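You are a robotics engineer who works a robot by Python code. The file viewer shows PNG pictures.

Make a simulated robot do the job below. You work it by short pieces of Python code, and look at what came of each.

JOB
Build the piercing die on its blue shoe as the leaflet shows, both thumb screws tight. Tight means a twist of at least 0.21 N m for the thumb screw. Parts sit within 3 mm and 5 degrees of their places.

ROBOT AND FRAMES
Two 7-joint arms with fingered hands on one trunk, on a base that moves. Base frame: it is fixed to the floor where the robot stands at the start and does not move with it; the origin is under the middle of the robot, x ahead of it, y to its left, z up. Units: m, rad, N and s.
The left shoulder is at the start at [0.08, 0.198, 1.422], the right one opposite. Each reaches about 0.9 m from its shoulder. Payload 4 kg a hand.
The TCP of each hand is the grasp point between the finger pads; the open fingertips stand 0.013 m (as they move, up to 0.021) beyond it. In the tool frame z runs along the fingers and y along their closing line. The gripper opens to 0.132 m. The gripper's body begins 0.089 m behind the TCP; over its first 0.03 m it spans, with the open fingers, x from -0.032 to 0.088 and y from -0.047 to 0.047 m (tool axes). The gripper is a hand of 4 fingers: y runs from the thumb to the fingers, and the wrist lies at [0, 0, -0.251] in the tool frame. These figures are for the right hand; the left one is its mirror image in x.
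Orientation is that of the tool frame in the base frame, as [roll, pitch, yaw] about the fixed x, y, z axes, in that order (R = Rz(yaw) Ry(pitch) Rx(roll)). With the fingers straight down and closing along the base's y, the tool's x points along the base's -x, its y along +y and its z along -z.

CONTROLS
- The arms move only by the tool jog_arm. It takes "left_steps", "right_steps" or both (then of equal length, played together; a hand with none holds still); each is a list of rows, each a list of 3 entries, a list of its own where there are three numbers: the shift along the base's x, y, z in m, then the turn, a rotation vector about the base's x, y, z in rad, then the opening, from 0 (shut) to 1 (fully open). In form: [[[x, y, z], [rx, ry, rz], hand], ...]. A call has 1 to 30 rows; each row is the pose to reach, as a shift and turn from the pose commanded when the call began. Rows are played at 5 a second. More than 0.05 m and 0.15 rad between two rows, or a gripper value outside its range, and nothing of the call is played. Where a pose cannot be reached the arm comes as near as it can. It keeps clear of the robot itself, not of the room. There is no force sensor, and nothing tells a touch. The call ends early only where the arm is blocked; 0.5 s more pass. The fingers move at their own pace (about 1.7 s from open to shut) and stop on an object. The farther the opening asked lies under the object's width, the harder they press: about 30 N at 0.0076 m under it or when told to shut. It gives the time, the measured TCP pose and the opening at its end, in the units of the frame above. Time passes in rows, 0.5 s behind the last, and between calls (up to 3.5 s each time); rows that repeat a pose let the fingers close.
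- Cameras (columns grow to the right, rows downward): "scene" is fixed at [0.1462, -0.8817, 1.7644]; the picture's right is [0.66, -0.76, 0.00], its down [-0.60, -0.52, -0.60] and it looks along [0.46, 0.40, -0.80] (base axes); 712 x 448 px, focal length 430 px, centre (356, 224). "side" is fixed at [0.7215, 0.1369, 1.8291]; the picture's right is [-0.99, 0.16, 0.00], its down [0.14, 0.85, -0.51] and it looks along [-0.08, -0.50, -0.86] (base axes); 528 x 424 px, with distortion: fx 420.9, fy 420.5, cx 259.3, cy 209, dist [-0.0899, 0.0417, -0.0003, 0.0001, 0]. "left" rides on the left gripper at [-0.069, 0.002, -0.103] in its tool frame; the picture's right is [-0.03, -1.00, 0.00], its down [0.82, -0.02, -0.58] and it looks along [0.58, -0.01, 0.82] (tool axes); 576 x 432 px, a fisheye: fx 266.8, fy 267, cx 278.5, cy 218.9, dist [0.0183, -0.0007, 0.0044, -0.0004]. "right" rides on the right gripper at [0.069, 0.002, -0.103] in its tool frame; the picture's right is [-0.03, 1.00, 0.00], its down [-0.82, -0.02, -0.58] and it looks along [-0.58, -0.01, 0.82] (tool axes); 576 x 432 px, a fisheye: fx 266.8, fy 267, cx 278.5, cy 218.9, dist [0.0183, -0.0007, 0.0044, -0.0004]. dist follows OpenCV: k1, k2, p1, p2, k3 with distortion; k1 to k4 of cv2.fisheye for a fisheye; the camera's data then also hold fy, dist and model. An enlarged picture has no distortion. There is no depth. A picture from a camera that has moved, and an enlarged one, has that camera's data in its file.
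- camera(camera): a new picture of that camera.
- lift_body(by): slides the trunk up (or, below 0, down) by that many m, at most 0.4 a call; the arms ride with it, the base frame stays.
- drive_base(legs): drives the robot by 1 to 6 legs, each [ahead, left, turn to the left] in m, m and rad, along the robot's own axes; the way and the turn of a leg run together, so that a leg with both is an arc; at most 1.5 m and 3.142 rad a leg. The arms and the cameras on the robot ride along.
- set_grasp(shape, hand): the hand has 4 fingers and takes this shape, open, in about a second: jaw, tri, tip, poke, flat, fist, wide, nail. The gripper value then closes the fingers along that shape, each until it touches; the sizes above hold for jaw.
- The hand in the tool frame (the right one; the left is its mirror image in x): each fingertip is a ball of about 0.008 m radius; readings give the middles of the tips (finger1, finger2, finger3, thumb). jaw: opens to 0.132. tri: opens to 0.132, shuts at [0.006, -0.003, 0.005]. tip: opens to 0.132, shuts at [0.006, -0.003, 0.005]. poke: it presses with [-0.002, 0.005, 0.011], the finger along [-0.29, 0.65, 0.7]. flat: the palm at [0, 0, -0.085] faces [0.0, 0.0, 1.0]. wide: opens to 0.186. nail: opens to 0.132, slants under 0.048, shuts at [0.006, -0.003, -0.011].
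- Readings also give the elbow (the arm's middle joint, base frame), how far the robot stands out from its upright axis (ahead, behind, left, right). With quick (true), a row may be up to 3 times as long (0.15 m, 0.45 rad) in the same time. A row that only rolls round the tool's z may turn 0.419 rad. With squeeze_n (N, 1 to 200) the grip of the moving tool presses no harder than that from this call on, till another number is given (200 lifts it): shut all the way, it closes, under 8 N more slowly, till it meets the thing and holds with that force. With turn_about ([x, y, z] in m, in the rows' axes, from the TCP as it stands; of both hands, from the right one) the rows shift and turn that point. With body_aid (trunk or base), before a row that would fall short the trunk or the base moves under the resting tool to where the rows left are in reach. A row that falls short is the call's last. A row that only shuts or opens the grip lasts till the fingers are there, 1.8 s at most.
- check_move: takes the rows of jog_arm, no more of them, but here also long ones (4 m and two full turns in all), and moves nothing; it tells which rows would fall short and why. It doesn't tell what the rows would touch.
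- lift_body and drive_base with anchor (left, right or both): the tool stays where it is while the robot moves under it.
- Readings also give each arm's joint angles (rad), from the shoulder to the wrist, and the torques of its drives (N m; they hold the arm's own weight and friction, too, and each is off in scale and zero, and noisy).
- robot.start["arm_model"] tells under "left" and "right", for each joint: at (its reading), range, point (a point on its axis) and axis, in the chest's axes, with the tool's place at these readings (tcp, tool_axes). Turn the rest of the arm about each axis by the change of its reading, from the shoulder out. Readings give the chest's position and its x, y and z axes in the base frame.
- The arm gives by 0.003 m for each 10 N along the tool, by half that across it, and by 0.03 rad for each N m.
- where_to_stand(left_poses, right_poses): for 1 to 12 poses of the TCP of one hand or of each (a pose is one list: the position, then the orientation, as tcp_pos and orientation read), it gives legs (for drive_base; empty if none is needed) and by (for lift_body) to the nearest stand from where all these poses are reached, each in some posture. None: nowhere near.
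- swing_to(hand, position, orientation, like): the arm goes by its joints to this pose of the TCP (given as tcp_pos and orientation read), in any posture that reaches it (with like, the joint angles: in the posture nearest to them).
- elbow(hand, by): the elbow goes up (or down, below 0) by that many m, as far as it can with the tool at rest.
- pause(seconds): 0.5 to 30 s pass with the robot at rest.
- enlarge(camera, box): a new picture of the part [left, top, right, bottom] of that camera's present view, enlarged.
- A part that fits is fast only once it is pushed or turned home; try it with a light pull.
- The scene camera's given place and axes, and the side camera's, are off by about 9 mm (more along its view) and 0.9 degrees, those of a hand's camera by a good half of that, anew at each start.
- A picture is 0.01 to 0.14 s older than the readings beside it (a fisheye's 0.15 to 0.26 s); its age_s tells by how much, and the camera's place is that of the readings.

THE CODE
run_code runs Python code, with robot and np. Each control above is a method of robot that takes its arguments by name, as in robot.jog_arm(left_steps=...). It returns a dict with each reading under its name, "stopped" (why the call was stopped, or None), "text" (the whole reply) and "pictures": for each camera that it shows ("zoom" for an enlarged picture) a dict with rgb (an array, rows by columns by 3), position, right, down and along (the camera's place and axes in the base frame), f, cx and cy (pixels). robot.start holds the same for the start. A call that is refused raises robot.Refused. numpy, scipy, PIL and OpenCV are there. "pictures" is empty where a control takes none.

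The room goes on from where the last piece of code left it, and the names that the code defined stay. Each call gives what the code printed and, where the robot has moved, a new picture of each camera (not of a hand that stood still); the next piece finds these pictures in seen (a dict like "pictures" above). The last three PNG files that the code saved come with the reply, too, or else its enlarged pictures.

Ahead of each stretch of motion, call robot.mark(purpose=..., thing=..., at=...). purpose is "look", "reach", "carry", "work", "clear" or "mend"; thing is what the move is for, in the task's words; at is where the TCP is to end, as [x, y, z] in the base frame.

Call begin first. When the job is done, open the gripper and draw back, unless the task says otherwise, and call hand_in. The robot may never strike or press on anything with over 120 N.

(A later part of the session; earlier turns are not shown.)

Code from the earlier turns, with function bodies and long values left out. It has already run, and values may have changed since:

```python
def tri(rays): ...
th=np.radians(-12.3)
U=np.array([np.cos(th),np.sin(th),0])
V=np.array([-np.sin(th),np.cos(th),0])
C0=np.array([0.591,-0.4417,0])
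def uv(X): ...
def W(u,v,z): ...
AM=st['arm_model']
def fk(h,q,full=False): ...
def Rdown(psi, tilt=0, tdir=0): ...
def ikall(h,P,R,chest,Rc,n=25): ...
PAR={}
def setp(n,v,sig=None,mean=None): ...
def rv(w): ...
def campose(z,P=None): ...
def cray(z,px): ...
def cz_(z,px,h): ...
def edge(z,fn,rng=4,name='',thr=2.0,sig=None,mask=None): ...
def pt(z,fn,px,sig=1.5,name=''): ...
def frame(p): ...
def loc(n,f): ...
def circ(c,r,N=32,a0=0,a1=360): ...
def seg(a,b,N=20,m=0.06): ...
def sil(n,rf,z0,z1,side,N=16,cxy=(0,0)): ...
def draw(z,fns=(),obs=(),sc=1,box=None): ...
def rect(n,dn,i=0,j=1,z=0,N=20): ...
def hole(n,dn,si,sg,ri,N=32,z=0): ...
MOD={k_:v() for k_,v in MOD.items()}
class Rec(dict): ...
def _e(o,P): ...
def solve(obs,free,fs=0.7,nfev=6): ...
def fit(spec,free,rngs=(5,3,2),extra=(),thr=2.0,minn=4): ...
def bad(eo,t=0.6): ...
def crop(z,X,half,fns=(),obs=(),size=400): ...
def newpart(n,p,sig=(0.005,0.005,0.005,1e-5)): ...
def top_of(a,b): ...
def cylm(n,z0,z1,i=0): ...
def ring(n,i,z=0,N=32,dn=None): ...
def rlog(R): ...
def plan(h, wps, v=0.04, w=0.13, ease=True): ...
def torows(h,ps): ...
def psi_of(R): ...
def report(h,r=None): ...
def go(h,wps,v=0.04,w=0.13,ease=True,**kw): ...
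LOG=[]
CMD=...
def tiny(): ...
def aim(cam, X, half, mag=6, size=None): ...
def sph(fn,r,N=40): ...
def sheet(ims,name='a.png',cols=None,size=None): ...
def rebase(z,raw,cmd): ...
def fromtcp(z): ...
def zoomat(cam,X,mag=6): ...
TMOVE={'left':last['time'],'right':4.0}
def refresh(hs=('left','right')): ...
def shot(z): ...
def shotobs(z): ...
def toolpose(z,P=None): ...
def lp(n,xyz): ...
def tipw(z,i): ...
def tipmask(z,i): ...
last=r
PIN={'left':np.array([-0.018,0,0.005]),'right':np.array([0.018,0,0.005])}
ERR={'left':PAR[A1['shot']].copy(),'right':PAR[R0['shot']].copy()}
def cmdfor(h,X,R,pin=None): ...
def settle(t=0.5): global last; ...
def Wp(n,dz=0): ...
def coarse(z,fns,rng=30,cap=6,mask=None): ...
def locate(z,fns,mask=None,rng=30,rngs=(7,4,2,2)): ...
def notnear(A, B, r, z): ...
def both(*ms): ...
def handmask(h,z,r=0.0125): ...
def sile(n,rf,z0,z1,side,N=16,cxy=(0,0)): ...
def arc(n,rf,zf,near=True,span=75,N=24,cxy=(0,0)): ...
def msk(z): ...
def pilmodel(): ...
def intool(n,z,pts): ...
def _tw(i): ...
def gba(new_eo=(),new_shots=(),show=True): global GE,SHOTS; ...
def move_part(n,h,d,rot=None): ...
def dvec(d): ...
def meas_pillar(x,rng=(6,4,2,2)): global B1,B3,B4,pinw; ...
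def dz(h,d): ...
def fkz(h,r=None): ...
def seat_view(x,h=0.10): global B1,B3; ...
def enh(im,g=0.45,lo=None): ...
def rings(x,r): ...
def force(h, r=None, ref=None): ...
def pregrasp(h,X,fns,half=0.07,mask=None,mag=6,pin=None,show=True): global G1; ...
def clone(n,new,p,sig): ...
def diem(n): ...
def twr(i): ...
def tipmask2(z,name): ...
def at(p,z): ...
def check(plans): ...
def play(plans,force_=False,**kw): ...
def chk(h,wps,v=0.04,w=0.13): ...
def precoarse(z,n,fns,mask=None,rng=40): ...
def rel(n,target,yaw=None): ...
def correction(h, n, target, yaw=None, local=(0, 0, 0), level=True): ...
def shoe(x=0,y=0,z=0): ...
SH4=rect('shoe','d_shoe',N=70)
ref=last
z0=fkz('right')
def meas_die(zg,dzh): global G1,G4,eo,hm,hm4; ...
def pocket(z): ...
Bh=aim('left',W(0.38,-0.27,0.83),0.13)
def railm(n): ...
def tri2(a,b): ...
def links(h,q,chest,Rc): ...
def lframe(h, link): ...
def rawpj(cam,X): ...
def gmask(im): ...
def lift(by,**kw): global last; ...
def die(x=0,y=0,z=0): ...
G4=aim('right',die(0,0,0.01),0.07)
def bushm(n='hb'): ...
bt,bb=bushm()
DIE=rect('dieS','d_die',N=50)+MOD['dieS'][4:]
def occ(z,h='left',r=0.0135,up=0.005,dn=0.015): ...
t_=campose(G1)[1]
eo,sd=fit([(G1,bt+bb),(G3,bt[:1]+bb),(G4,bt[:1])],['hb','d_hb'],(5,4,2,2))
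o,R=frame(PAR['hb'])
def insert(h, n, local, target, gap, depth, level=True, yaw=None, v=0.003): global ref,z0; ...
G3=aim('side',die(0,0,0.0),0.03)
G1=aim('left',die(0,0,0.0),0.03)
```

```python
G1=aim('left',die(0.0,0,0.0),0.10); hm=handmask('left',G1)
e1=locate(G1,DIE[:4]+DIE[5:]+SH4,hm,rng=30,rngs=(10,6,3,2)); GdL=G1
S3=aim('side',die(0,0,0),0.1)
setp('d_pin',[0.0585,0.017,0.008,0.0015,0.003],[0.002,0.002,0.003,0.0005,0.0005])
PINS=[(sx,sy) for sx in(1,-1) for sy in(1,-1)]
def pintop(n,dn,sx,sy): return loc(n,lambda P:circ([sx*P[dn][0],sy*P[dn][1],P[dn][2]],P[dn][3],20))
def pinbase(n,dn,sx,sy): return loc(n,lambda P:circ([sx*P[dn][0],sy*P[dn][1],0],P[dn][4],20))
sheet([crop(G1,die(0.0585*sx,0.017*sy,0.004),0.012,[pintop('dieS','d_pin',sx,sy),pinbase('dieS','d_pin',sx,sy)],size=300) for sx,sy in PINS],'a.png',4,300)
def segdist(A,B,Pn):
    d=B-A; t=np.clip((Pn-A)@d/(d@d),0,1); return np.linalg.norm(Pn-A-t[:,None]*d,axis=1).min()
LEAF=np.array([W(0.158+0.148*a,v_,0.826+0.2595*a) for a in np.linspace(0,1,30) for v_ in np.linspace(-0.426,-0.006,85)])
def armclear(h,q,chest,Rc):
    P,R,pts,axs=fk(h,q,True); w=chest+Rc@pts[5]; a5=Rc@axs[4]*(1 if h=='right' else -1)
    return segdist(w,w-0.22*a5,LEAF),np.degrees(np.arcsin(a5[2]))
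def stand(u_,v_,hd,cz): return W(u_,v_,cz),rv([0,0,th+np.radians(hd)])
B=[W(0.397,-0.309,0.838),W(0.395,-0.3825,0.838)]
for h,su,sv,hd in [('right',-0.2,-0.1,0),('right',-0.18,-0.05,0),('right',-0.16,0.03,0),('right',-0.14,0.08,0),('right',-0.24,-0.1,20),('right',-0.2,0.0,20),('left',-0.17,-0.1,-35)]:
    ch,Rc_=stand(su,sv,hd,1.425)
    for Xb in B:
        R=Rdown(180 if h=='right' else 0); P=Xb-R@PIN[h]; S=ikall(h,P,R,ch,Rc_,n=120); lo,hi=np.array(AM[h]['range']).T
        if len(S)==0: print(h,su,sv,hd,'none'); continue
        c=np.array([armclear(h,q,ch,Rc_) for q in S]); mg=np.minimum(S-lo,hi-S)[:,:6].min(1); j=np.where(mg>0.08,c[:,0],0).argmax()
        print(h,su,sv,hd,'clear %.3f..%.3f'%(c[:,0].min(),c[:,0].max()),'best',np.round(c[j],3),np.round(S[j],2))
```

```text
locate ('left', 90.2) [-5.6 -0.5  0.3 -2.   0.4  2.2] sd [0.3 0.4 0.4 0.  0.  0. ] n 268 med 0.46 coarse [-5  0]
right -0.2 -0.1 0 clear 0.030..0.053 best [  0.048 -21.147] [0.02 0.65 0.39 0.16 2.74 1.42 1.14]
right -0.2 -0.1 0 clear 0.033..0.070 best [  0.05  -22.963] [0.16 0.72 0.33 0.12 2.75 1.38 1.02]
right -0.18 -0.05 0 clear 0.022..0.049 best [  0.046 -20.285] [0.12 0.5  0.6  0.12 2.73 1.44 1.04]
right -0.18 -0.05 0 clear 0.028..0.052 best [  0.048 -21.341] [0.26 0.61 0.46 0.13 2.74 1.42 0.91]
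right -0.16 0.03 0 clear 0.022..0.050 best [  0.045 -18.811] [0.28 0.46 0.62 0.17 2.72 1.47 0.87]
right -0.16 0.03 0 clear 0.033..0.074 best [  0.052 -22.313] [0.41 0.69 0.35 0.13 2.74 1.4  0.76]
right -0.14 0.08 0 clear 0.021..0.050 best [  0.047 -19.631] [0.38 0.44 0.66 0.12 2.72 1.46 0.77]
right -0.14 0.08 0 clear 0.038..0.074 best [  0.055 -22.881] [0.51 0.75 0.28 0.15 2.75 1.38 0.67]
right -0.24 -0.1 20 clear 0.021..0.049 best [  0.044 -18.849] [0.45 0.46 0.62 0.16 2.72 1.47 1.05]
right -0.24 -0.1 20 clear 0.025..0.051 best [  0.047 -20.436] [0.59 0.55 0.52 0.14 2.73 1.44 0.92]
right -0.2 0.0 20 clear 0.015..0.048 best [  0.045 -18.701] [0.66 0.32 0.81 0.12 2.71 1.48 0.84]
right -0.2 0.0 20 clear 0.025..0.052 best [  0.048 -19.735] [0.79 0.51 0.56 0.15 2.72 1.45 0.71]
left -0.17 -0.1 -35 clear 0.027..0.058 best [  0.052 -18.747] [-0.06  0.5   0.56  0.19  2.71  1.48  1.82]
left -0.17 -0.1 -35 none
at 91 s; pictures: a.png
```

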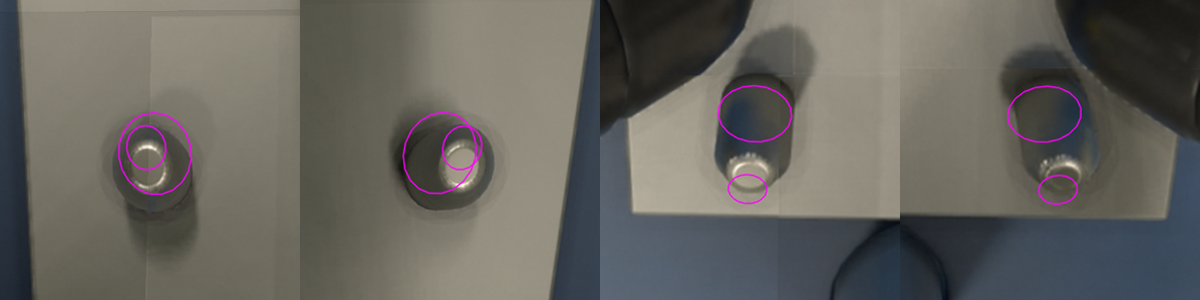

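```python
from scipy.spatial import cKDTree
def boxpts(u0,u1,v0,v1,z0,z1,s=0.006):
    g=np.stack(np.meshgrid(*[np.linspace(a,b,max(2,int((b-a)/s)+1)) for a,b in((u0,u1),(v0,v1),(z0,z1))],indexing='ij'),-1).reshape(-1,3); return g
leafb=np.array([[0.158+0.148*a,v_,0.826+0.2595*a] for a in np.linspace(0,1,60) for v_ in np.linspace(-0.426,-0.006,90)])
fin=np.array([[(0.158+0.148*a)*(1-b)+b*(0.337-0.037*a),v_,0.826+0.2595*a] for a in np.linspace(0,0.95,45) for b in np.linspace(0,1,25) for v_ in(-0.342,-0.089)])
mach=np.vstack([boxpts(0.245,0.455,-0.75,-0.545,0.83,0.91,0.008),boxpts(0.325,0.372,-0.75,-0.525,0.95,0.992),boxpts(0.256,0.44,-0.585,-0.559,0.99,1.01),boxpts(0.256,0.296,-0.592,-0.552,1.0,1.064),boxpts(0.40,0.44,-0.592,-0.551,1.0,1.064)])
OBS=cKDTree(np.vstack([leafb,fin,mach,boxpts(0.158,0.346,-0.429,-0.003,0.824,0.826,0.008)]))
HS=np.array([[sx*0.018,sy*y_,z_,r_] for sx in(1,-1) for sy in(1,-1) for y_,z_,r_ in((0.022,0.005,0.008),(0.031,-0.003,0.009),(0.04,-0.012,0.011),(0.046,-0.026,0.011),(0.052,-0.04,0.012),(0.046,-0.058,0.012),(0.04,-0.075,0.012))]+
 [[0,0.013,-0.12,0.038],[0,-0.013,-0.12,0.038],[0,0,-0.16,0.04],[0,0,-0.2,0.04],[0,0,-0.225,0.043],[0,0,-0.251,0.05],[-0.035,0,-0.125,0.016],[0.075,0,-0.108,0.019],[0.05,0,-0.125,0.012]])
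BM=np.stack([U,V,[0,0,1]],1)
def tob(X): return (np.atleast_2d(X)-C0)@BM
def sclear(Xb_,r_,table=True):
    c=np.minimum(OBS.query(Xb_)[0],0.477-Xb_[:,0])-r_
    return np.minimum(c,(Xb_[:,2]-0.822-r_)*3) if table else c
def handclear(h,P,R):
    S=HS[:,:3]*([1,1,1] if h=='right' else [-1,1,1]); return sclear(tob(P+S@R.T),HS[:,3]).min()
def foreclear(w,a,phi):
    d=np.array([np.cos(a)*np.cos(phi),np.sin(a)*np.cos(phi),-np.sin(phi)]); return sclear(tob(w)-np.linspace(0.03,0.25,12)[:,None]*d,0.045,False).min()
out={}
for bi,Xb in enumerate(B):
    rows=[]
    for tdir in range(-180,180,10):
        for tilt in range(0,80,5):
            for cam_up in(True,False):
                # fingers lean toward tdir; the lower pair pinches
                R=Rdown(tdir if cam_up else tdir+180,tilt,tdir); pin=np.array([-0.018 if cam_up else 0.018,0,0.005]); P=Xb-R@pin; hc=handclear('right',P,R)
                if hc<0.008: continue
                w=P-0.251*R[:,2]; wb=tob(w)[0]; best=(-1,)
                for sv in(-0.33,-0.25,-0.15,-0.08):
                    for su in(-0.25,-0.2,-0.15,-0.1,-0.05):
                        r_=np.hypot(wb[0]-su,wb[1]-sv); D=np.hypot(r_,1.425-wb[2])
                        if D>0.64: continue
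                        a=np.arctan2(wb[1]-sv,wb[0]-su); phi=np.arctan2(1.425-wb[2],r_)-np.radians(7)-1.15*np.arccos(min(1,D/0.649))   # an easy posture
                        fc=foreclear(w,a,phi)
                        if fc>best[0]: best=(fc,su,sv,np.degrees(phi))
                rows.append((min(hc,best[0]),hc,tdir,tilt,cam_up,np.round(wb,3),np.round(best,3)))
    rows.sort(key=lambda x:-x[0]); out[bi]=rows
    print('bush',bi+1)
    for r_ in rows[:8]: print('  %.3f hand %.3f'%r_[:2],r_[2:])
```

```text
bush 1
  -0.013 hand 0.013 (-120, 5, True, array([ 0.399, -0.305,  1.095]), array([-0.013, -0.1  , -0.08 , 12.87 ]))
  -0.013 hand 0.013 (-120, 5, False, array([ 0.399, -0.305,  1.095]), array([-0.013, -0.1  , -0.08 , 12.87 ]))
  -0.013 hand 0.012 (-110, 10, True, array([ 0.406, -0.284,  1.093]), array([-0.013, -0.1  , -0.08 , 12.49 ]))
  -0.013 hand 0.012 (-110, 10, False, array([ 0.406, -0.284,  1.093]), array([-0.013, -0.1  , -0.08 , 12.49 ]))
  -0.014 hand 0.012 (130, 10, True, array([ 0.414, -0.329,  1.093]), array([-0.014, -0.1  , -0.15 , 12.035]))
  -0.014 hand 0.012 (130, 10, False, array([ 0.414, -0.329,  1.093]), array([-0.014, -0.1  , -0.15 , 12.035]))
  -0.014 hand 0.010 (-110, 5, True, array([ 0.398, -0.305,  1.095]), array([-0.014, -0.1  , -0.08 , 12.521]))
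  -0.014 hand 0.010 (-110, 5, False, array([ 0.398, -0.305,  1.095]), array([-0.014, -0.1  , -0.08 , 12.521]))
bush 2
  0.011 hand 0.014 (60, 35, False, array([ 0.329, -0.497,  1.058]), array([ 0.011, -0.15 , -0.33 , 11.306]))
  0.011 hand 0.014 (60, 35, True, array([ 0.329, -0.497,  1.058]), array([ 0.011, -0.15 , -0.33 , 11.306]))
  0.010 hand 0.010 (40, 45, True, array([ 0.266, -0.491,  1.032]), array([ 0.021, -0.2  , -0.33 , 15.865]))
  0.010 hand 0.010 (40, 45, False, array([ 0.266, -0.491,  1.032]), array([ 0.021, -0.2  , -0.33 , 15.865]))
  0.009 hand 0.012 (70, 35, False, array([ 0.35 , -0.507,  1.058]), array([ 0.009, -0.1  , -0.33 ,  6.32 ]))
  0.009 hand 0.012 (70, 35, True, array([ 0.35 , -0.507,  1.058]), array([ 0.009, -0.1  , -0.33 ,  6.32 ]))
  0.004 hand 0.010 (50, 35, True, array([ 0.31 , -0.484,  1.058]), array([ 0.004, -0.15 , -0.33 ,  6.636]))
  0.004 hand 0.010 (50, 35, False, array([ 0.31 , -0.484,  1.058]), array([ 0.004, -0.15 , -0.33 ,  6.636]))
at 91 s; pictures: none, as the robot has not moved
```

```python
eP,sd=fit([(GdL,[pintop('dieS','d_pin',sx,sy) for sx,sy in PINS[:2]])],['d_pin'],(16,8,4),thr=1.5); print(PAR['d_pin'])
chs=np.array([l[2]['chest position'] for l in LOG]); CH=uv(chs.mean(0)); print(CH,chs.std(0),last['trunk travel left (down, up)'])
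robot.mark(purpose='clear',thing='large die bush',at=list(dz('left',0.058)))
lift(0.058)
c=CMD['left'][0]
wl=[(c+[0,0,0.03]+0.01*U,None,None),(W(0.05,0.02,1.0),None,None),(W(0.07,0.2,1.03),Rdown(255),None),(W(0.04,0.365,1.03),Rdown(245),None)]
wr=[(W(0.12,-0.27,1.05),Rdown(255),0.05),(W(0.2,-0.215,1.10),Rdown(210),0.03),(W(0.255,-0.175,1.125),Rdown(180),0.028)]
print(check({'left':plan('left',wl),'right':plan('right',wr)}))
```

```text
[0.0584 0.0175 0.0081 0.0016 0.003 ]
[-0.3049  0.0611  1.4145] [0.0015 0.0009 0.0192] [-0.78, 0.06]
left t 92.0 cmd [ 0.0067 -0.0236  0.937 ] psi 270.0 read-cmd mm [-0.6 -0.1  1.1] rot [-0.001  0.001 -0.001] open 0.0317 chest z 1.4267
   q [-0.89, -0.269, 0.728, 1.424, 2.225, 2.396, -0.023] tau [2.34, 5.42, 10.62, 5.82, -0.35, 0.13, -0.03]
right t 92.0 cmd [ 0.09  -0.29   1.008] psi 280.0 read-cmd mm [-0.5 -0.4 -0.2] rot [-0.002 -0.004 -0.002] open 0.0675 chest z 1.4267
   q [0.457, -0.536, 1.267, 1.216, 2.138, 2.525, -1.634] tau [-1.45, 8.19, 14.42, 4.26, 0.01, 0.26, 0.1]
(False, "left hand would fall short: row 11, 12, 13, 14, 15 (row 11: the arm would meet the robot's body; short by 0.022 m and 0.017 rad; another posture of the arm reaches the last pose; with body_aid the robot looks for a place from which the rows are in reach)")
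at 92 s; pictures: scene, right, left, side
```

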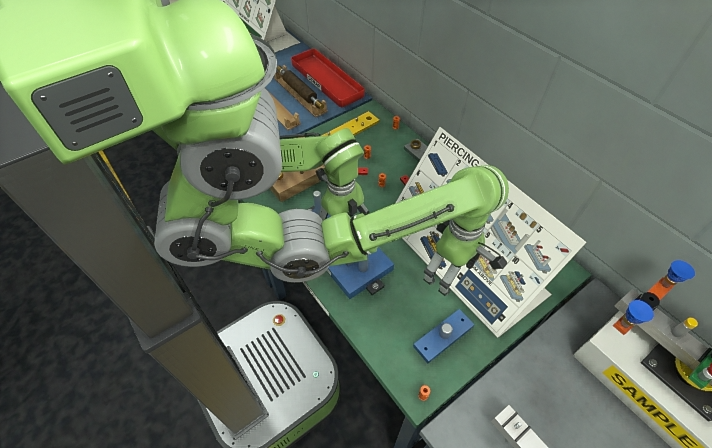

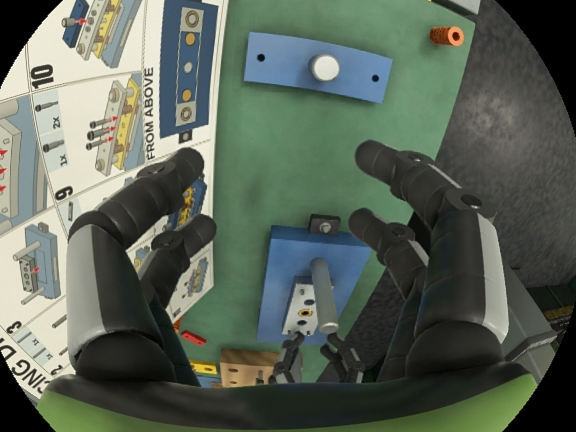

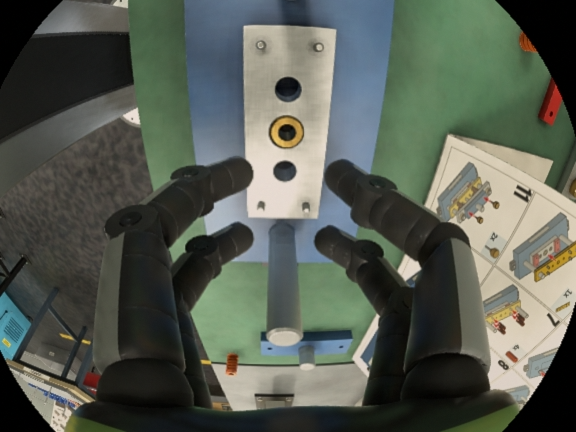

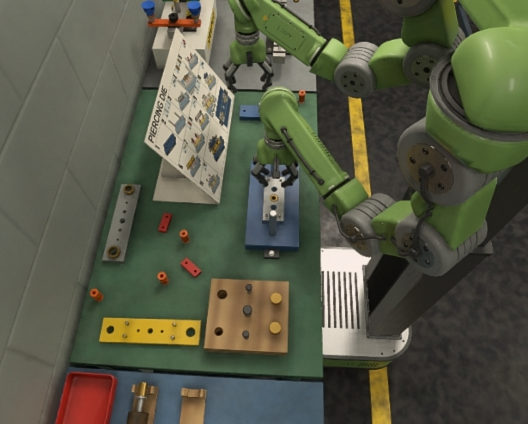

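```python
wl=[(c+[0,0,0.03]+0.015*U,None,None),(W(0.07,0.02,0.995),None,None),(W(0.10,0.2,1.005),Rdown(252),None),(W(0.09,0.37,1.005),Rdown(235),None)]
robot.mark(purpose='reach',thing='small die bush',at=list(W(0.415,-0.309,0.843)))
play({'left':plan('left',wl,v=0.04),'right':plan('right',wr,v=0.025)})
def basepose(r): 
    return np.array(r['chest position']),np.arctan2(r['chest axes'][0][1],r['chest axes'][0][0])
def drive(du,dv):
    global last
    b0,h0=basepose(last); r=robot.drive_base(legs=[[float(du),float(dv),0.0]]); last=r; b1,h1=basepose(r); d=du*U+dv*V
    print('asked',du,dv,'chest moved',uv(b1)-uv(b0),'turn',round(h1-h0,4),r['robot x, y, heading'],r['stopped'])
    for h in CMD:
        CMD[h]=(CMD[h][0]+d,)+CMD[h][1:]; TMOVE[h]=r['time']; report(h)
    LOG.append((r['time'],dict(CMD),{k:v for k,v in r.items() if k!='pictures'}))
    if r['stopped']: raise RuntimeError(r['stopped'])
drive(0.090,-0.164)
```

```text
left t 96.2 cmd [0.09  0.37  1.005] psi 235.0 read-cmd mm [-0.2  0.3  1.5] rot [0.002 0.003 0.   ] open 0.0317 chest z 1.4294
   q [0.335, -0.642, 1.34, 1.22, 2.173, 2.477, -1.913] tau [2.49, 3.77, 11.61, 5.75, -0.22, 0.08, -0.01]
right t 96.2 cmd [ 0.255 -0.175  1.125] psi 180.0 read-cmd mm [ 0.2 -2.   1.2] rot [-0.002  0.002  0.005] open 0.0268 chest z 1.4294
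   q [0.087, 0.143, 1.234, 0.688, 1.824, 2.882, 0.164] tau [-1.46, 17.05, 15.57, 4.24, 0.07, 0.21, 0.16]
asked 0.09 -0.164 chest moved [ 0.0955 -0.1739  0.    ] turn 0.0002 [0.3593, -0.496, -0.213] None
left t 97.6 cmd [0.18  0.206 1.005] psi 235.0 read-cmd mm [ 2.4 -3.9  0.6] rot [0.006 0.004 0.002] open 0.0317 chest z 1.4294
   q [0.344, -0.649, 1.34, 1.225, 2.178, 2.473, -1.918] tau [3.15, 3.37, 11.47, 5.99, -0.22, -0.04, -0.03]
right t 97.6 cmd [ 0.345 -0.339  1.125] psi 180.0 read-cmd mm [ 3.4 -6.  -1.1] rot [0.004 0.001 0.007] open 0.0268 chest z 1.4294
   q [0.082, 0.133, 1.25, 0.686, 1.819, 2.887, 0.164] tau [-3.06, 15.85, 16.08, 4.0, 0.04, 0.34, 0.22]
at 98 s; pictures: scene, right, left, side
```

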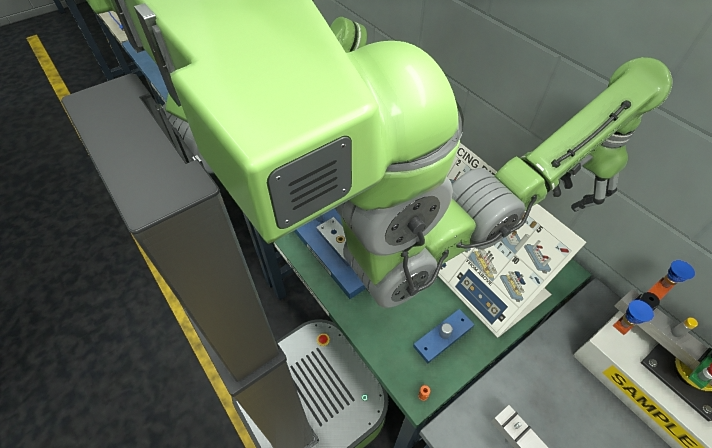

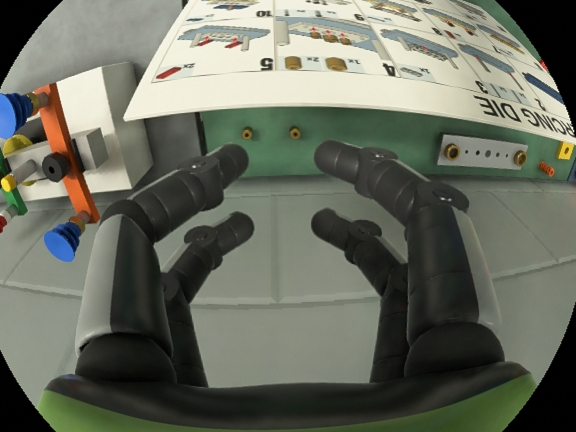

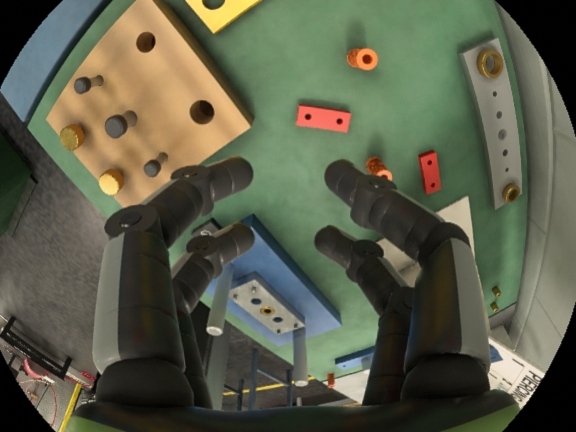

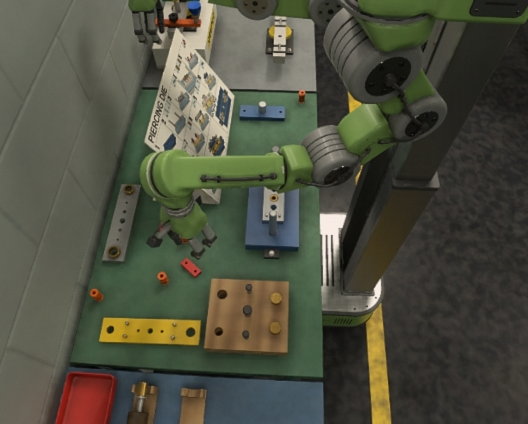

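```python
settle(1.0); report('left'); report('right'); print(last['chest position'],last['chest axes'])
sh=0.003*U-0.005*V
for h in CMD: CMD[h]=(CMD[h][0]+sh,)+CMD[h][1:]
ERR['left']=PAR['off_left'].copy(); ERR['right']=PAR['off_right'].copy(); refresh()
GL=aim('left',W(0.15,0.17,0.84),0.26,mag=3); hm=handmask('left',GL)
eL=locate(GL,MOD['wood']+MOD['rail1']+MOD['rail2']+MOD['dieS']+MOD['shoe'][:4]+MOD['spr2']+MOD['gry'],hm,rng=30,rngs=(8,5,3,2)); ERR['left']=PAR[GL['shot']].copy()
GR=aim('right',W(0.39,-0.345,0.85),0.11); GR2=aim('right',W(0.42,0.07,0.835),0.13); GL2=aim('left',W(0.39,-0.345,0.84),0.07)
LE=[np.array([W(0.308,-0.0064,1.0849)+(W(0.3032,-0.4256,1.0857)-W(0.308,-0.0064,1.0849))*a for a in np.linspace(0,1,60)])]
sheet([draw(GR,[circ(b+[0,0,0.005],0.008) for b in B]+LE),draw(GR2,MOD['gry']),draw(GL2,[circ(b+[0,0,0.005],0.008) for b in B])],'a.png',3,600)
```

```text
left t 98.6 cmd [0.18  0.206 1.005] psi 235.0 read-cmd mm [-0.8  0.1 -0.2] rot [-0.002  0.003  0.001] open 0.0317 chest z 1.4278
   q [0.335, -0.644, 1.339, 1.222, 2.175, 2.475, -1.911] tau [2.26, 4.25, 11.41, 5.63, -0.15, 0.05, 0.05]
right t 98.6 cmd [ 0.345 -0.339  1.125] psi 180.0 read-cmd mm [-0.8 -1.   1.7] rot [-0.002 -0.001  0.005] open 0.0268 chest z 1.4278
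   q [0.087, 0.143, 1.236, 0.688, 1.824, 2.882, 0.164] tau [-1.56, 17.29, 15.22, 4.33, 0.12, 0.1, 0.21]
[0.3598, -0.4959, 1.4278] [[0.9774, -0.2114, -0.0013], [0.2114, 0.9774, -0.0009], [0.0015, 0.0006, 1.0]]
locate ('left', 97.6) [ 2.6  4.6  2.7 -2.9  2.5  1. ] sd [0.3 0.3 0.2 0.1 0.1 0.1] n 491 med 0.27 coarse [12  2]
at 99 s; pictures: scene, right, left, side, a.png
```

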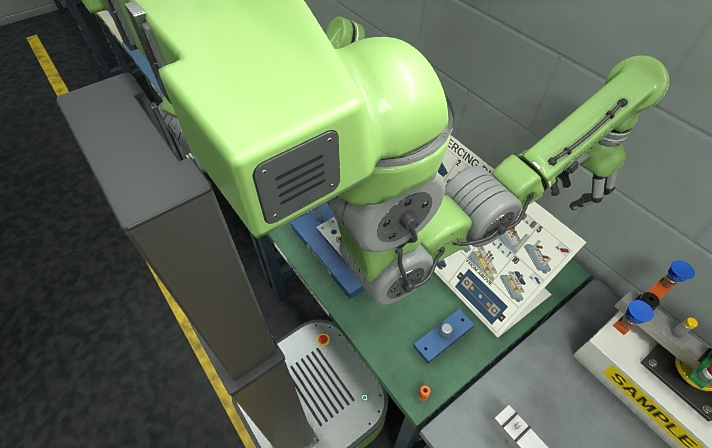

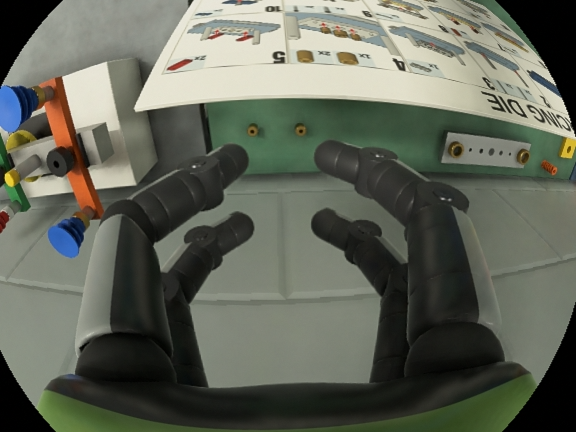

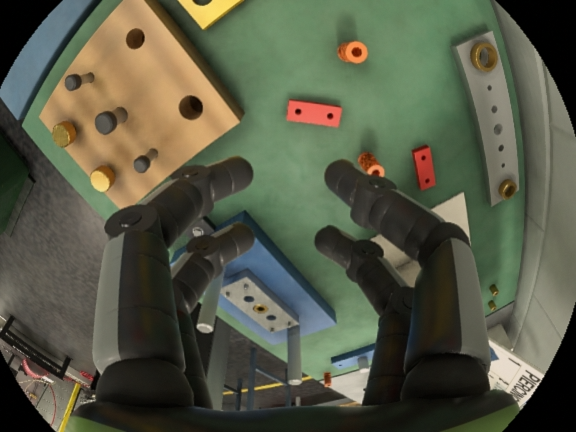

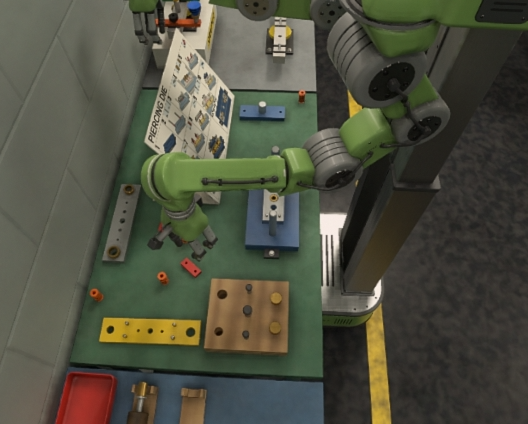

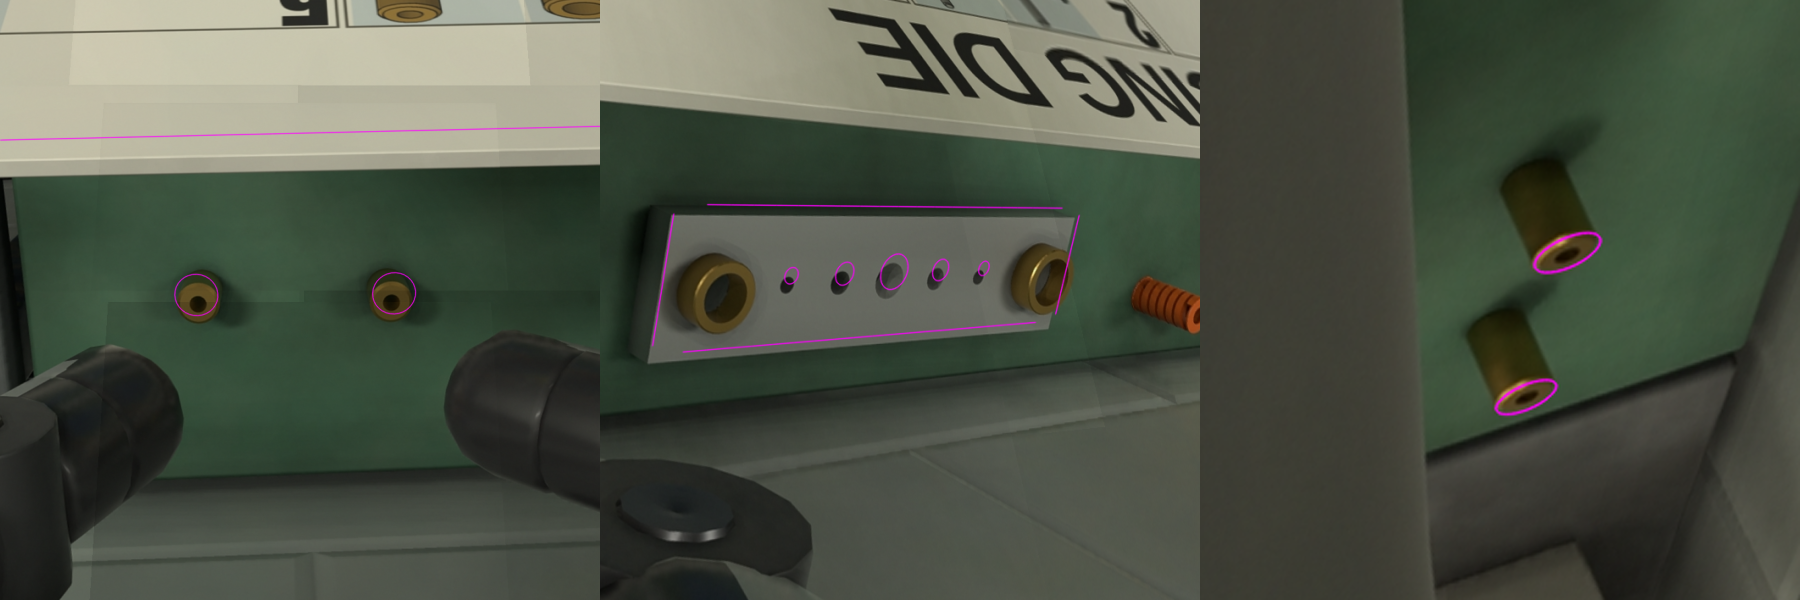

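```python
ERR['right']=np.array([-0.001,-0.001,0.003,-0.004,0.004,0.002])
eR=locate(GR2,MOD['gry'],None,rng=30,rngs=(8,5,3,2))
s=GR['rgb'].shape[0]/600; s2=GL2['rgb'].shape[0]/600; s3=Bh['rgb'].shape[0]/700
setp('d_sb',[0.008,0.0032,0.0068,0.0218],[0.0003,0.0003,0.0003,0.0005]); po=[]
for n,a,b,c_ in [('sb1',(391,302),(368,255),(388,417)),('sb2',(198,304),(326,397),(354,474))]:
    X=tri([cray(GR,np.array(a)*s),cray(GL2,np.array(b)*s2)])[0]; setp(n,list(uv(X))+[0],[0.005,0.005,0.005,1e-5]); print(PAR[n])
    MOD[n]=[ring(n,1,dn='d_sb'),ring(n,2,dn='d_sb')]+[sil(n,lambda P:P['d_sb'][0],-0.018,-0.003,s_) for s_ in(1,-1)]
zc_=[dict(z=None,fn=lambda P,n=n:np.array([P[n][2]-P['bush'][2]]),sig=np.array([0.0003]),name='z') for n in('sb1','sb2')]
eo,sd=fit([(GR,MOD['sb1'][:2]+MOD['sb2'][:2]),(GL2,MOD['sb1']+MOD['sb2']),(Bh,MOD['sb1']+MOD['sb2']),(GR2,MOD['gry'])],['sb1','sb2','d_sb',GR['shot']],(4,3,2),extra=zc_)
print(PAR['sb1'],PAR['sb2'],PAR['d_sb'],PAR[GR['shot']],sd[GR['shot']]); ERR['right']=PAR[GR['shot']].copy()
for px in [(300,155),(300,171)]: print('leaflet edge',uv(cz_(GR,np.array(px)*s,1.0853)))
print('table back edge',uv(cz_(GR,np.array((300,473))*s,0.8215)),'wall joint',uv(cz_(GR,np.array((300,551))*s,0.8697)))
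sheet([crop(GR,Wp('sb1'),0.02,MOD['sb1'],eo),crop(GR,Wp('sb2'),0.02,MOD['sb2'],eo),draw(GL2,MOD['sb1']+MOD['sb2'],eo)],'a.png',3,400)
```

```text
locate ('right', 97.6) [ 0.5 -1.2  2.9 -4.3 -0.3  2.2] sd [1.3 2.2 0.9 0.7 0.3 1. ] n 232 med 0.12 coarse [ 7 -3]
[ 0.3973 -0.3107  0.843   0.    ]
[ 0.3954 -0.3831  0.843   0.    ]
[ 0.3973 -0.3108  0.8429 -0.    ] [ 0.3955 -0.3833  0.8428 -0.    ] [0.0078 0.0031 0.0068 0.0218] [ 0.0003 -0.0012  0.0026 -0.0045 -0.0004  0.0024] [0.001  0.0022 0.0003 0.0006 0.0003 0.0007]
leaflet edge [ 0.3032 -0.3452  1.0853]
leaflet edge [ 0.3053 -0.3453  1.0853]
table back edge [ 0.4764 -0.3471  0.8215] wall joint [ 0.4853 -0.348   0.8697]
at 99 s; pictures: a.png
```

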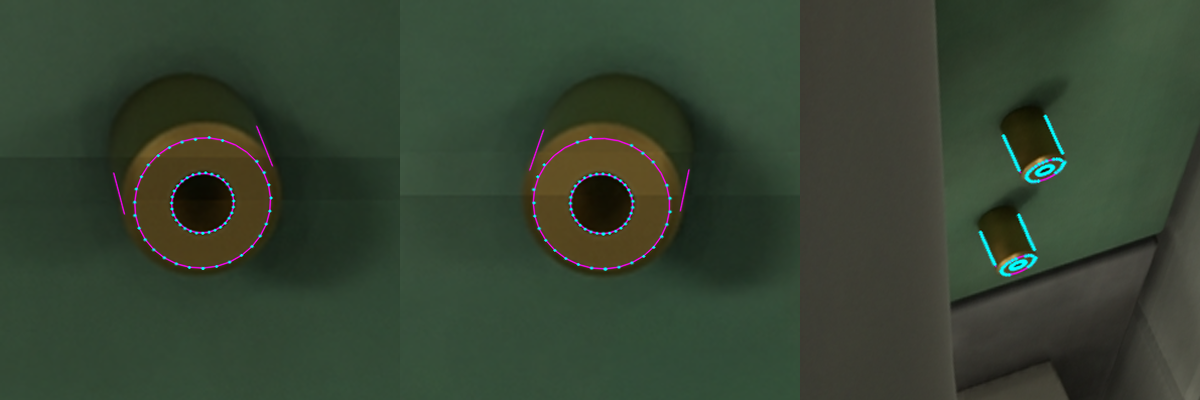

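```python
LEAF=np.array([W(0.158+0.1475*a,v_,0.826+0.2595*a) for a in np.linspace(0.7,1,12) for v_ in np.linspace(-0.426,-0.006,140)])
def posture(h='right',show=True):
    q=last[h+'_joint angles']; P,R,pts,axs=fk(h,q,True); Rc_=np.array(last['chest axes']).T
    p=CMD[h][0]+ERR[h][3:]; ch=p-Rc_@P; w=ch+Rc_@pts[5]; sh_=ch+Rc_@pts[1]; d,sl=armclear(h,q,ch,Rc_)
    if show: print('shoulder',uv(sh_),'wrist',uv(w),'D %.4f'%np.linalg.norm(w-sh_),'slope %.1f'%sl,'axis to leaflet %.4f'%d,'elbow',uv(last[h+'_elbow']))
    return ch,Rc_,sh_,d
ch,Rc_,sh_,_=posture()
Pt=np.array(AM['right']['point']); print('Lmax',sum(np.linalg.norm(a-b) for a,b in((Pt[1],Pt[2]),(Pt[2],Pt[3]),(Pt[3],Pt[5]))))
for n in('sb1','sb2'):
    for tl in(0,1.5):
        R=Rdown(180,tl,180); P=Wp(n,-0.0045)-R@PIN['right']; w=P-0.251*R[:,2]; S=ikall('right',P,R,ch,Rc_,n=300)
        c_=np.array([armclear('right',q,ch,Rc_) for q in S]) if len(S) else np.zeros((1,2)); ok=(S[:,3]>0.06)&(S[:,4]<2.84) if len(S) else [0]
        print(n,tl,'D %.4f'%np.linalg.norm(w-sh_),'clear',c_[:,0].min().round(4),c_[ok,0].max().round(4))
Rg=Rdown(180); Pg=cmdfor('right',Wp('sb1',-0.0045),Rg)
robot.mark(purpose='reach',thing='small die bush',at=list(Pg))
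go('right',[(at(Pg,1.11)-0.004*U,Rg,None,0.03),(at(Pg,1.05),None,None),(Pg+[0,0,0.10],None,0.027)],v=0.035); posture()
```

```text
shoulder [-0.1361 -0.3034  1.4281] wrist [ 0.3433 -0.3445  1.3788] D 0.4836 slope 28.4 axis to leaflet 0.2397 elbow [ 0.0571 -0.3157  1.2643]
Lmax 0.6469436650269018
sb1 0 D 0.6445 clear 0.0443 0.0628
sb1 1.5 D 0.6505 clear 0.0 0.0
sb2 0 D 0.6479 clear 0.0 0.0
sb2 1.5 D 0.6539 clear 0.0 0.0
right t 100.9 cmd [ 0.4196 -0.3094  0.941 ] psi 180.0 read-cmd mm [0.1 3.1 1.5] rot [-0.001  0.001  0.005] open 0.026 chest z 1.4313
   q [0.012, 0.581, 0.311, 0.74, 2.48, 1.998, 0.894] tau [-1.48, 20.67, 14.37, 4.45, 0.1, 0.17, 0.22]
shoulder [-0.1365 -0.3045  1.4306] wrist [ 0.4155 -0.3105  1.1948] D 0.6002 slope 3.4 axis to leaflet 0.1025 elbow [ 0.1103 -0.3044  1.2134]
at 101 s; pictures: scene, right, side
```

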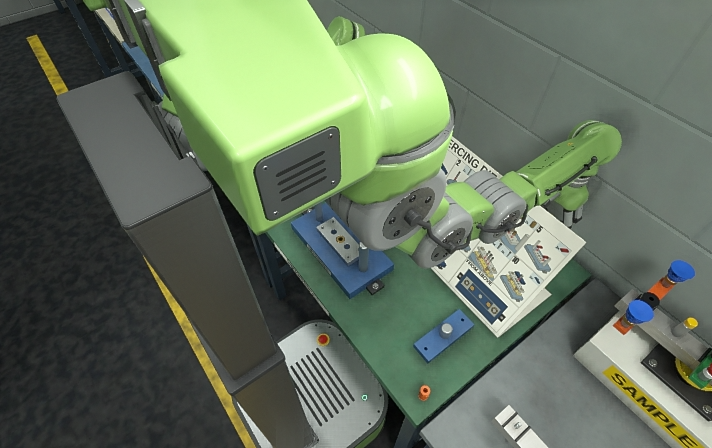

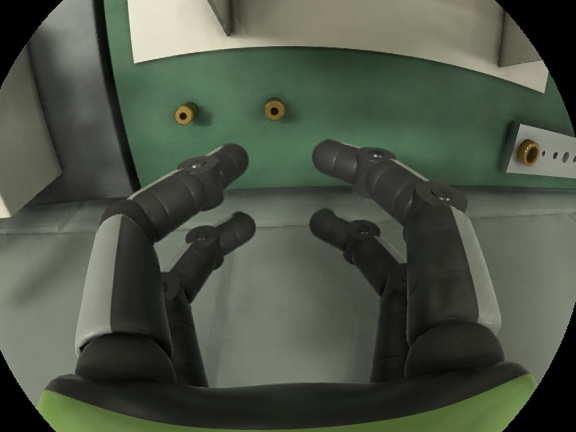

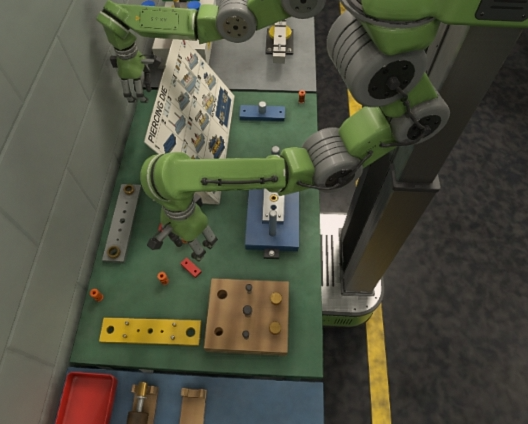

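```python
def elbow(h,by):
    global last
    r=robot.elbow(hand=h,by=by); last=r; TMOVE[h]=r['time']; report(h); print(r['stopped'],[l for l in r['text'].split('\n') if l.split(':')[0] not in r]); posture(h)
elbow('right',0.10)
chk('right',[(Pg+[0,0,0.03],None,None)],v=0.025); chk('right',[(Pg,None,None)],v=0.025)
```

```text
right t 102.2 cmd [ 0.4196 -0.3094  0.941 ] psi 180.0 read-cmd mm [0.1 3.4 1. ] rot [-0.002 -0.002  0.005] open 0.026 chest z 1.432
   q [0.012, 0.513, 0.728, 0.215, 2.601, 1.751, 1.016] tau [-1.36, 20.86, 15.45, 4.59, 0.0, 0.29, 0.1]
None []
shoulder [-0.1365 -0.3045  1.4328] wrist [ 0.4152 -0.3105  1.1948] D 0.6008 slope -6.6 axis to leaflet 0.1213 elbow [ 0.117  -0.303   1.2662]
every row is in reach
every row is in reach
at 102 s; pictures: scene, side
```

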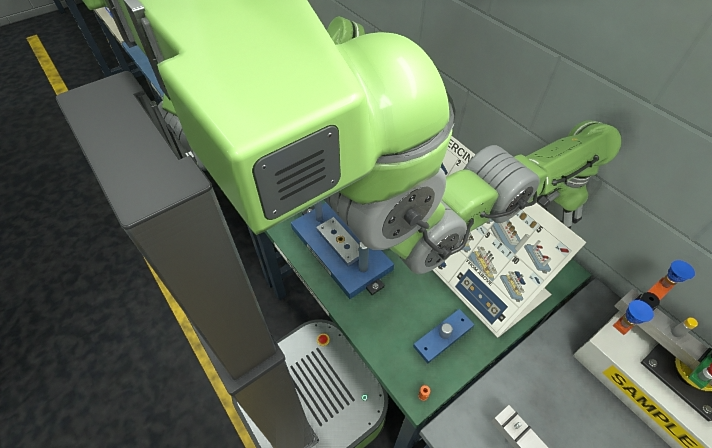

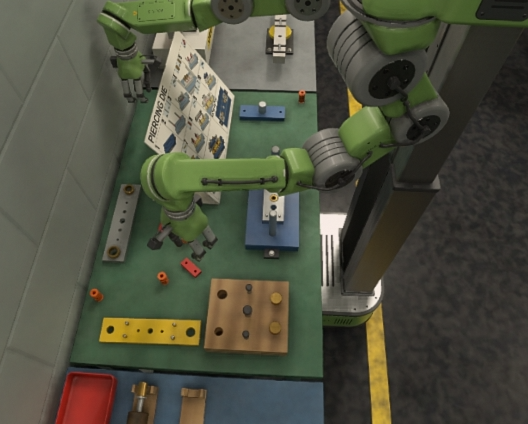

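```python
go('right',[(Pg+[0,0,0.02],None,None)],v=0.02); posture()
fin_=[lambda P,c:seg(W(0.346,-0.42,0.8235),W(0.346,-0.05,0.8235),60)]
e,d=pregrasp('right',Wp('sb1',-0.0045),MOD['sb1']+MOD['sb2'],0.085)
```

```text
right t 104.5 cmd [ 0.4196 -0.3094  0.861 ] psi 180.0 read-cmd mm [-3.4  3.7 -0.1] rot [-0.002 -0.001  0.005] open 0.026 chest z 1.4295
   q [0.012, 0.724, 0.284, 0.243, 2.71, 1.485, 1.126] tau [-1.1, 21.39, 14.43, 3.91, 0.1, 0.17, 0.18]
shoulder [-0.1347 -0.3043  1.4307] wrist [ 0.4156 -0.3103  1.1148] D 0.6346 slope -18.4 axis to leaflet 0.0626 elbow [ 0.1349 -0.305   1.246 ]
locate ('right', 104.5) [-4.3  0.8  0.9 -4.2  1.7  1.5] sd [1.8 2.  0.7 0.1 0.  0.1] n 183 med 0.70 coarse [-25   7]
target - pinch (tool) mm [-0.2 -2.  19.2]
at 105 s; pictures: scene, right, side, a.png
```

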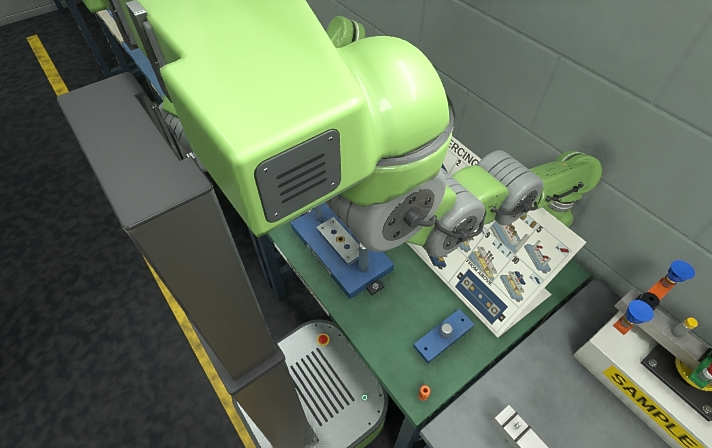

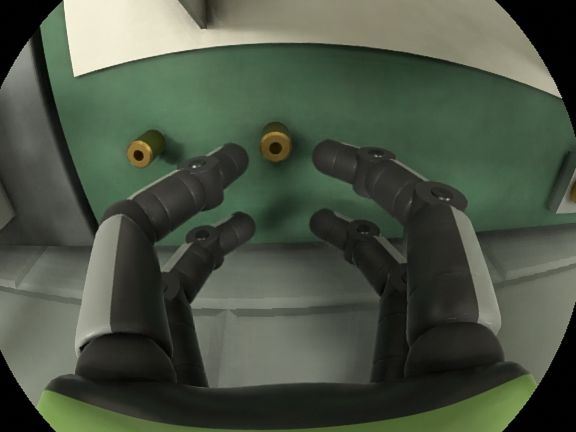

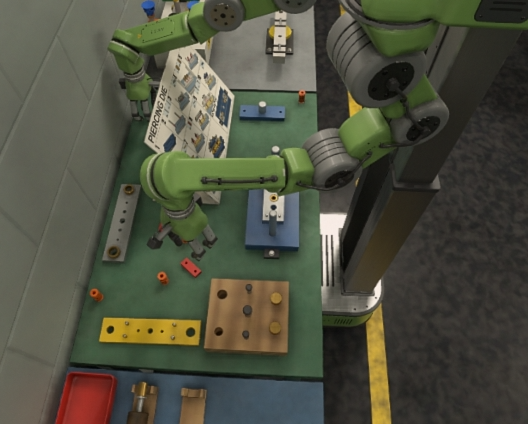

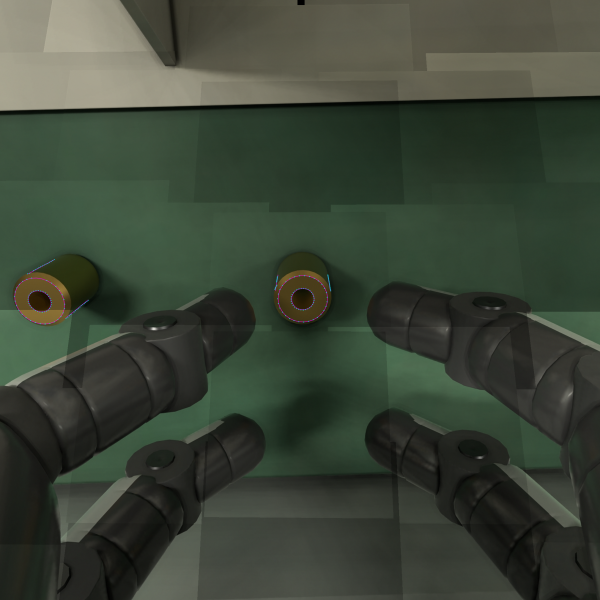

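```python
ref=last; p1=CMD['right'][0]+d
go('right',[(CMD['right'][0]+d*[1,1,0.35],None,None),(p1,None,None)],v=0.006); posture(); print('F',force('right',ref=ref))
e,d=pregrasp('right',Wp('sb1',-0.0045),MOD['sb1']+MOD['sb2'],0.085,show=False)
```

```text
right t 106.5 cmd [ 0.4197 -0.3115  0.8419] psi 180.0 read-cmd mm [-2.5  1.6  1. ] rot [-0.002 -0.001  0.005] open 0.026 chest z 1.4296
   q [0.017, 0.918, 0.009, 0.216, 2.759, 1.349, 1.169] tau [-1.33, 21.5, 14.26, 3.85, 0.03, 0.3, 0.14]
shoulder [-0.1358 -0.3014  1.429 ] wrist [ 0.4156 -0.3102  1.0948] D 0.6449 slope -24.6 axis to leaflet 0.0543 elbow [ 0.1516 -0.3028  1.2558]
F [ 1.3654  0.0913 -1.4536]
locate ('right', 106.5) [-6.3  0.9  0.8 -3.4  0.7  2.3] sd [1.6 2.  0.7 0.  0.  0.1] n 154 med 0.68 coarse [ 12 -17]
target - pinch (tool) mm [1.  0.8 0.7]
at 107 s; pictures: scene, right, side, t.png
```

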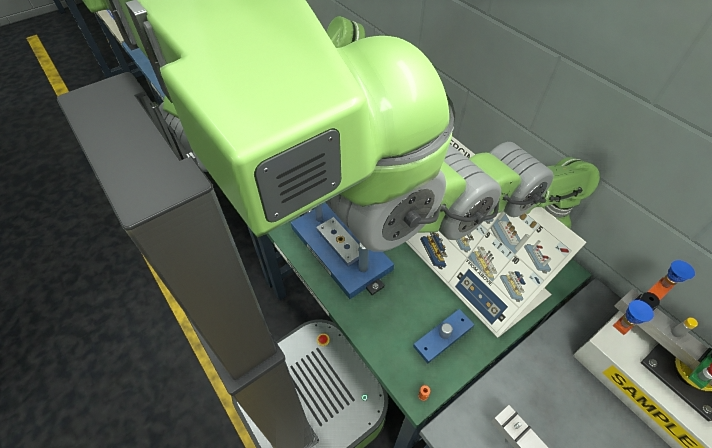

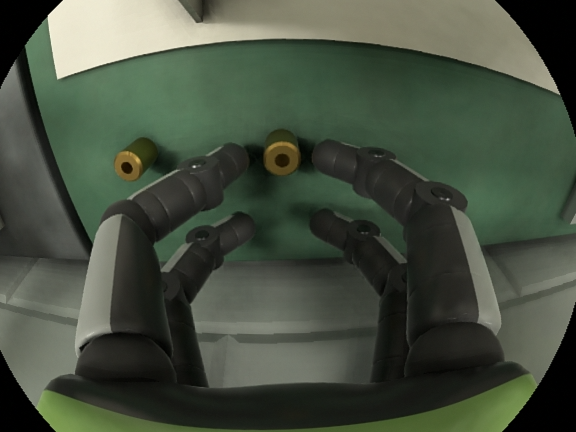

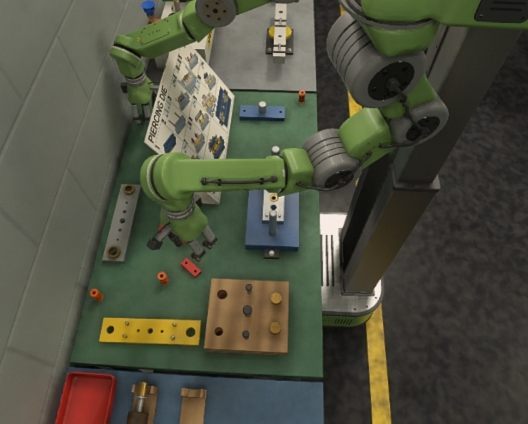

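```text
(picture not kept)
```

```python
go('right',[(CMD['right'][0]+d-[0,0,0.0004],None,None)],ease=False)
r=go('right',[(None,None,0.0)],ease=False,squeeze_n=15); print(r['right_fingertips']); Pg=CMD['right'][0].copy(); ref=last
robot.mark(purpose='carry',thing='small die bush',at=list(die(-0.029,0,0.014)))
go('right',[(Pg+[0,0,0.015],None,None)],v=0.006); posture(); print('F',force('right',ref=ref))
def tryik(h,P,R):
    S=ikall(h,P,R,ch,Rc_,n=30); lo,hi=np.array(AM[h]['range']).T
    if len(S)==0: return None
    return np.round(S[np.minimum(S-lo,hi-S)[:,:6].min(1).argmax()],2)
for x,ps in[(0.029,115),(0.029,90),(0.029,130),(-0.029,270),(-0.029,250)]:
    R=Rdown(ps); print(x,ps,tryik('right',die(x,0,0.022)-R@PIN['right'],R))
```

```text
right t 108.0 cmd [ 0.4188 -0.3107  0.8407] psi 180.0 read-cmd mm [-1.2  1.5  1.2] rot [-0.001  0.001  0.005] open 0.026 chest z 1.4303
   q [0.016, 0.892, 0.01, 0.26, 2.751, 1.375, 1.162] tau [-1.34, 22.09, 14.15, 3.73, 0.07, 0.24, 0.15]
right t 109.5 cmd [ 0.4188 -0.3107  0.8407] psi 180.0 read-cmd mm [-1.1  1.4  1.3] rot [-0.002 -0.001  0.005] open 0.0058 chest z 1.4303
   q [0.016, 0.892, 0.01, 0.26, 2.751, 1.375, 1.162] tau [-1.28, 21.37, 14.36, 4.07, 0.08, 0.23, 0.16]
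[[0.0181, 0.0143, 0.0051], [-0.0175, 0.0061, 0.0053], [-0.0175, -0.006, 0.0056], [0.0187, -0.0118, 0.0054]]
right t 111.3 cmd [ 0.4188 -0.3107  0.8557] psi 180.0 read-cmd mm [-2.8  2.1  3.7] rot [-0.002 -0.001  0.005] open 0.0056 chest z 1.4302
   q [0.016, 0.735, 0.166, 0.394, 2.688, 1.541, 1.1] tau [-1.24, 21.4, 14.44, 4.38, 0.05, 0.22, 0.15]
shoulder [-0.1343 -0.3021  1.4286] wrist [ 0.4156 -0.3103  1.1094] D 0.6359 slope -15.9 axis to leaflet 0.0531 elbow [ 0.1297 -0.3034  1.2272]
F [-0.4413  0.0668  0.2283]
0.029 115 [-1.12 -0.14  0.31  1.66  2.3   2.31  2.99]
0.029 90 [-1.14 -0.2   0.39  1.62  2.31  2.29 -2.83]
0.029 130 [-1.12 -0.14  0.33  1.63  2.3   2.3   2.72]
-0.029 270 [-1.11 -0.25  0.38  1.69  2.3   2.3   0.27]
-0.029 250 [-1.09 -0.25  0.39  1.68  2.3   2.3   0.61]
at 111 s; pictures: scene, right, side
```

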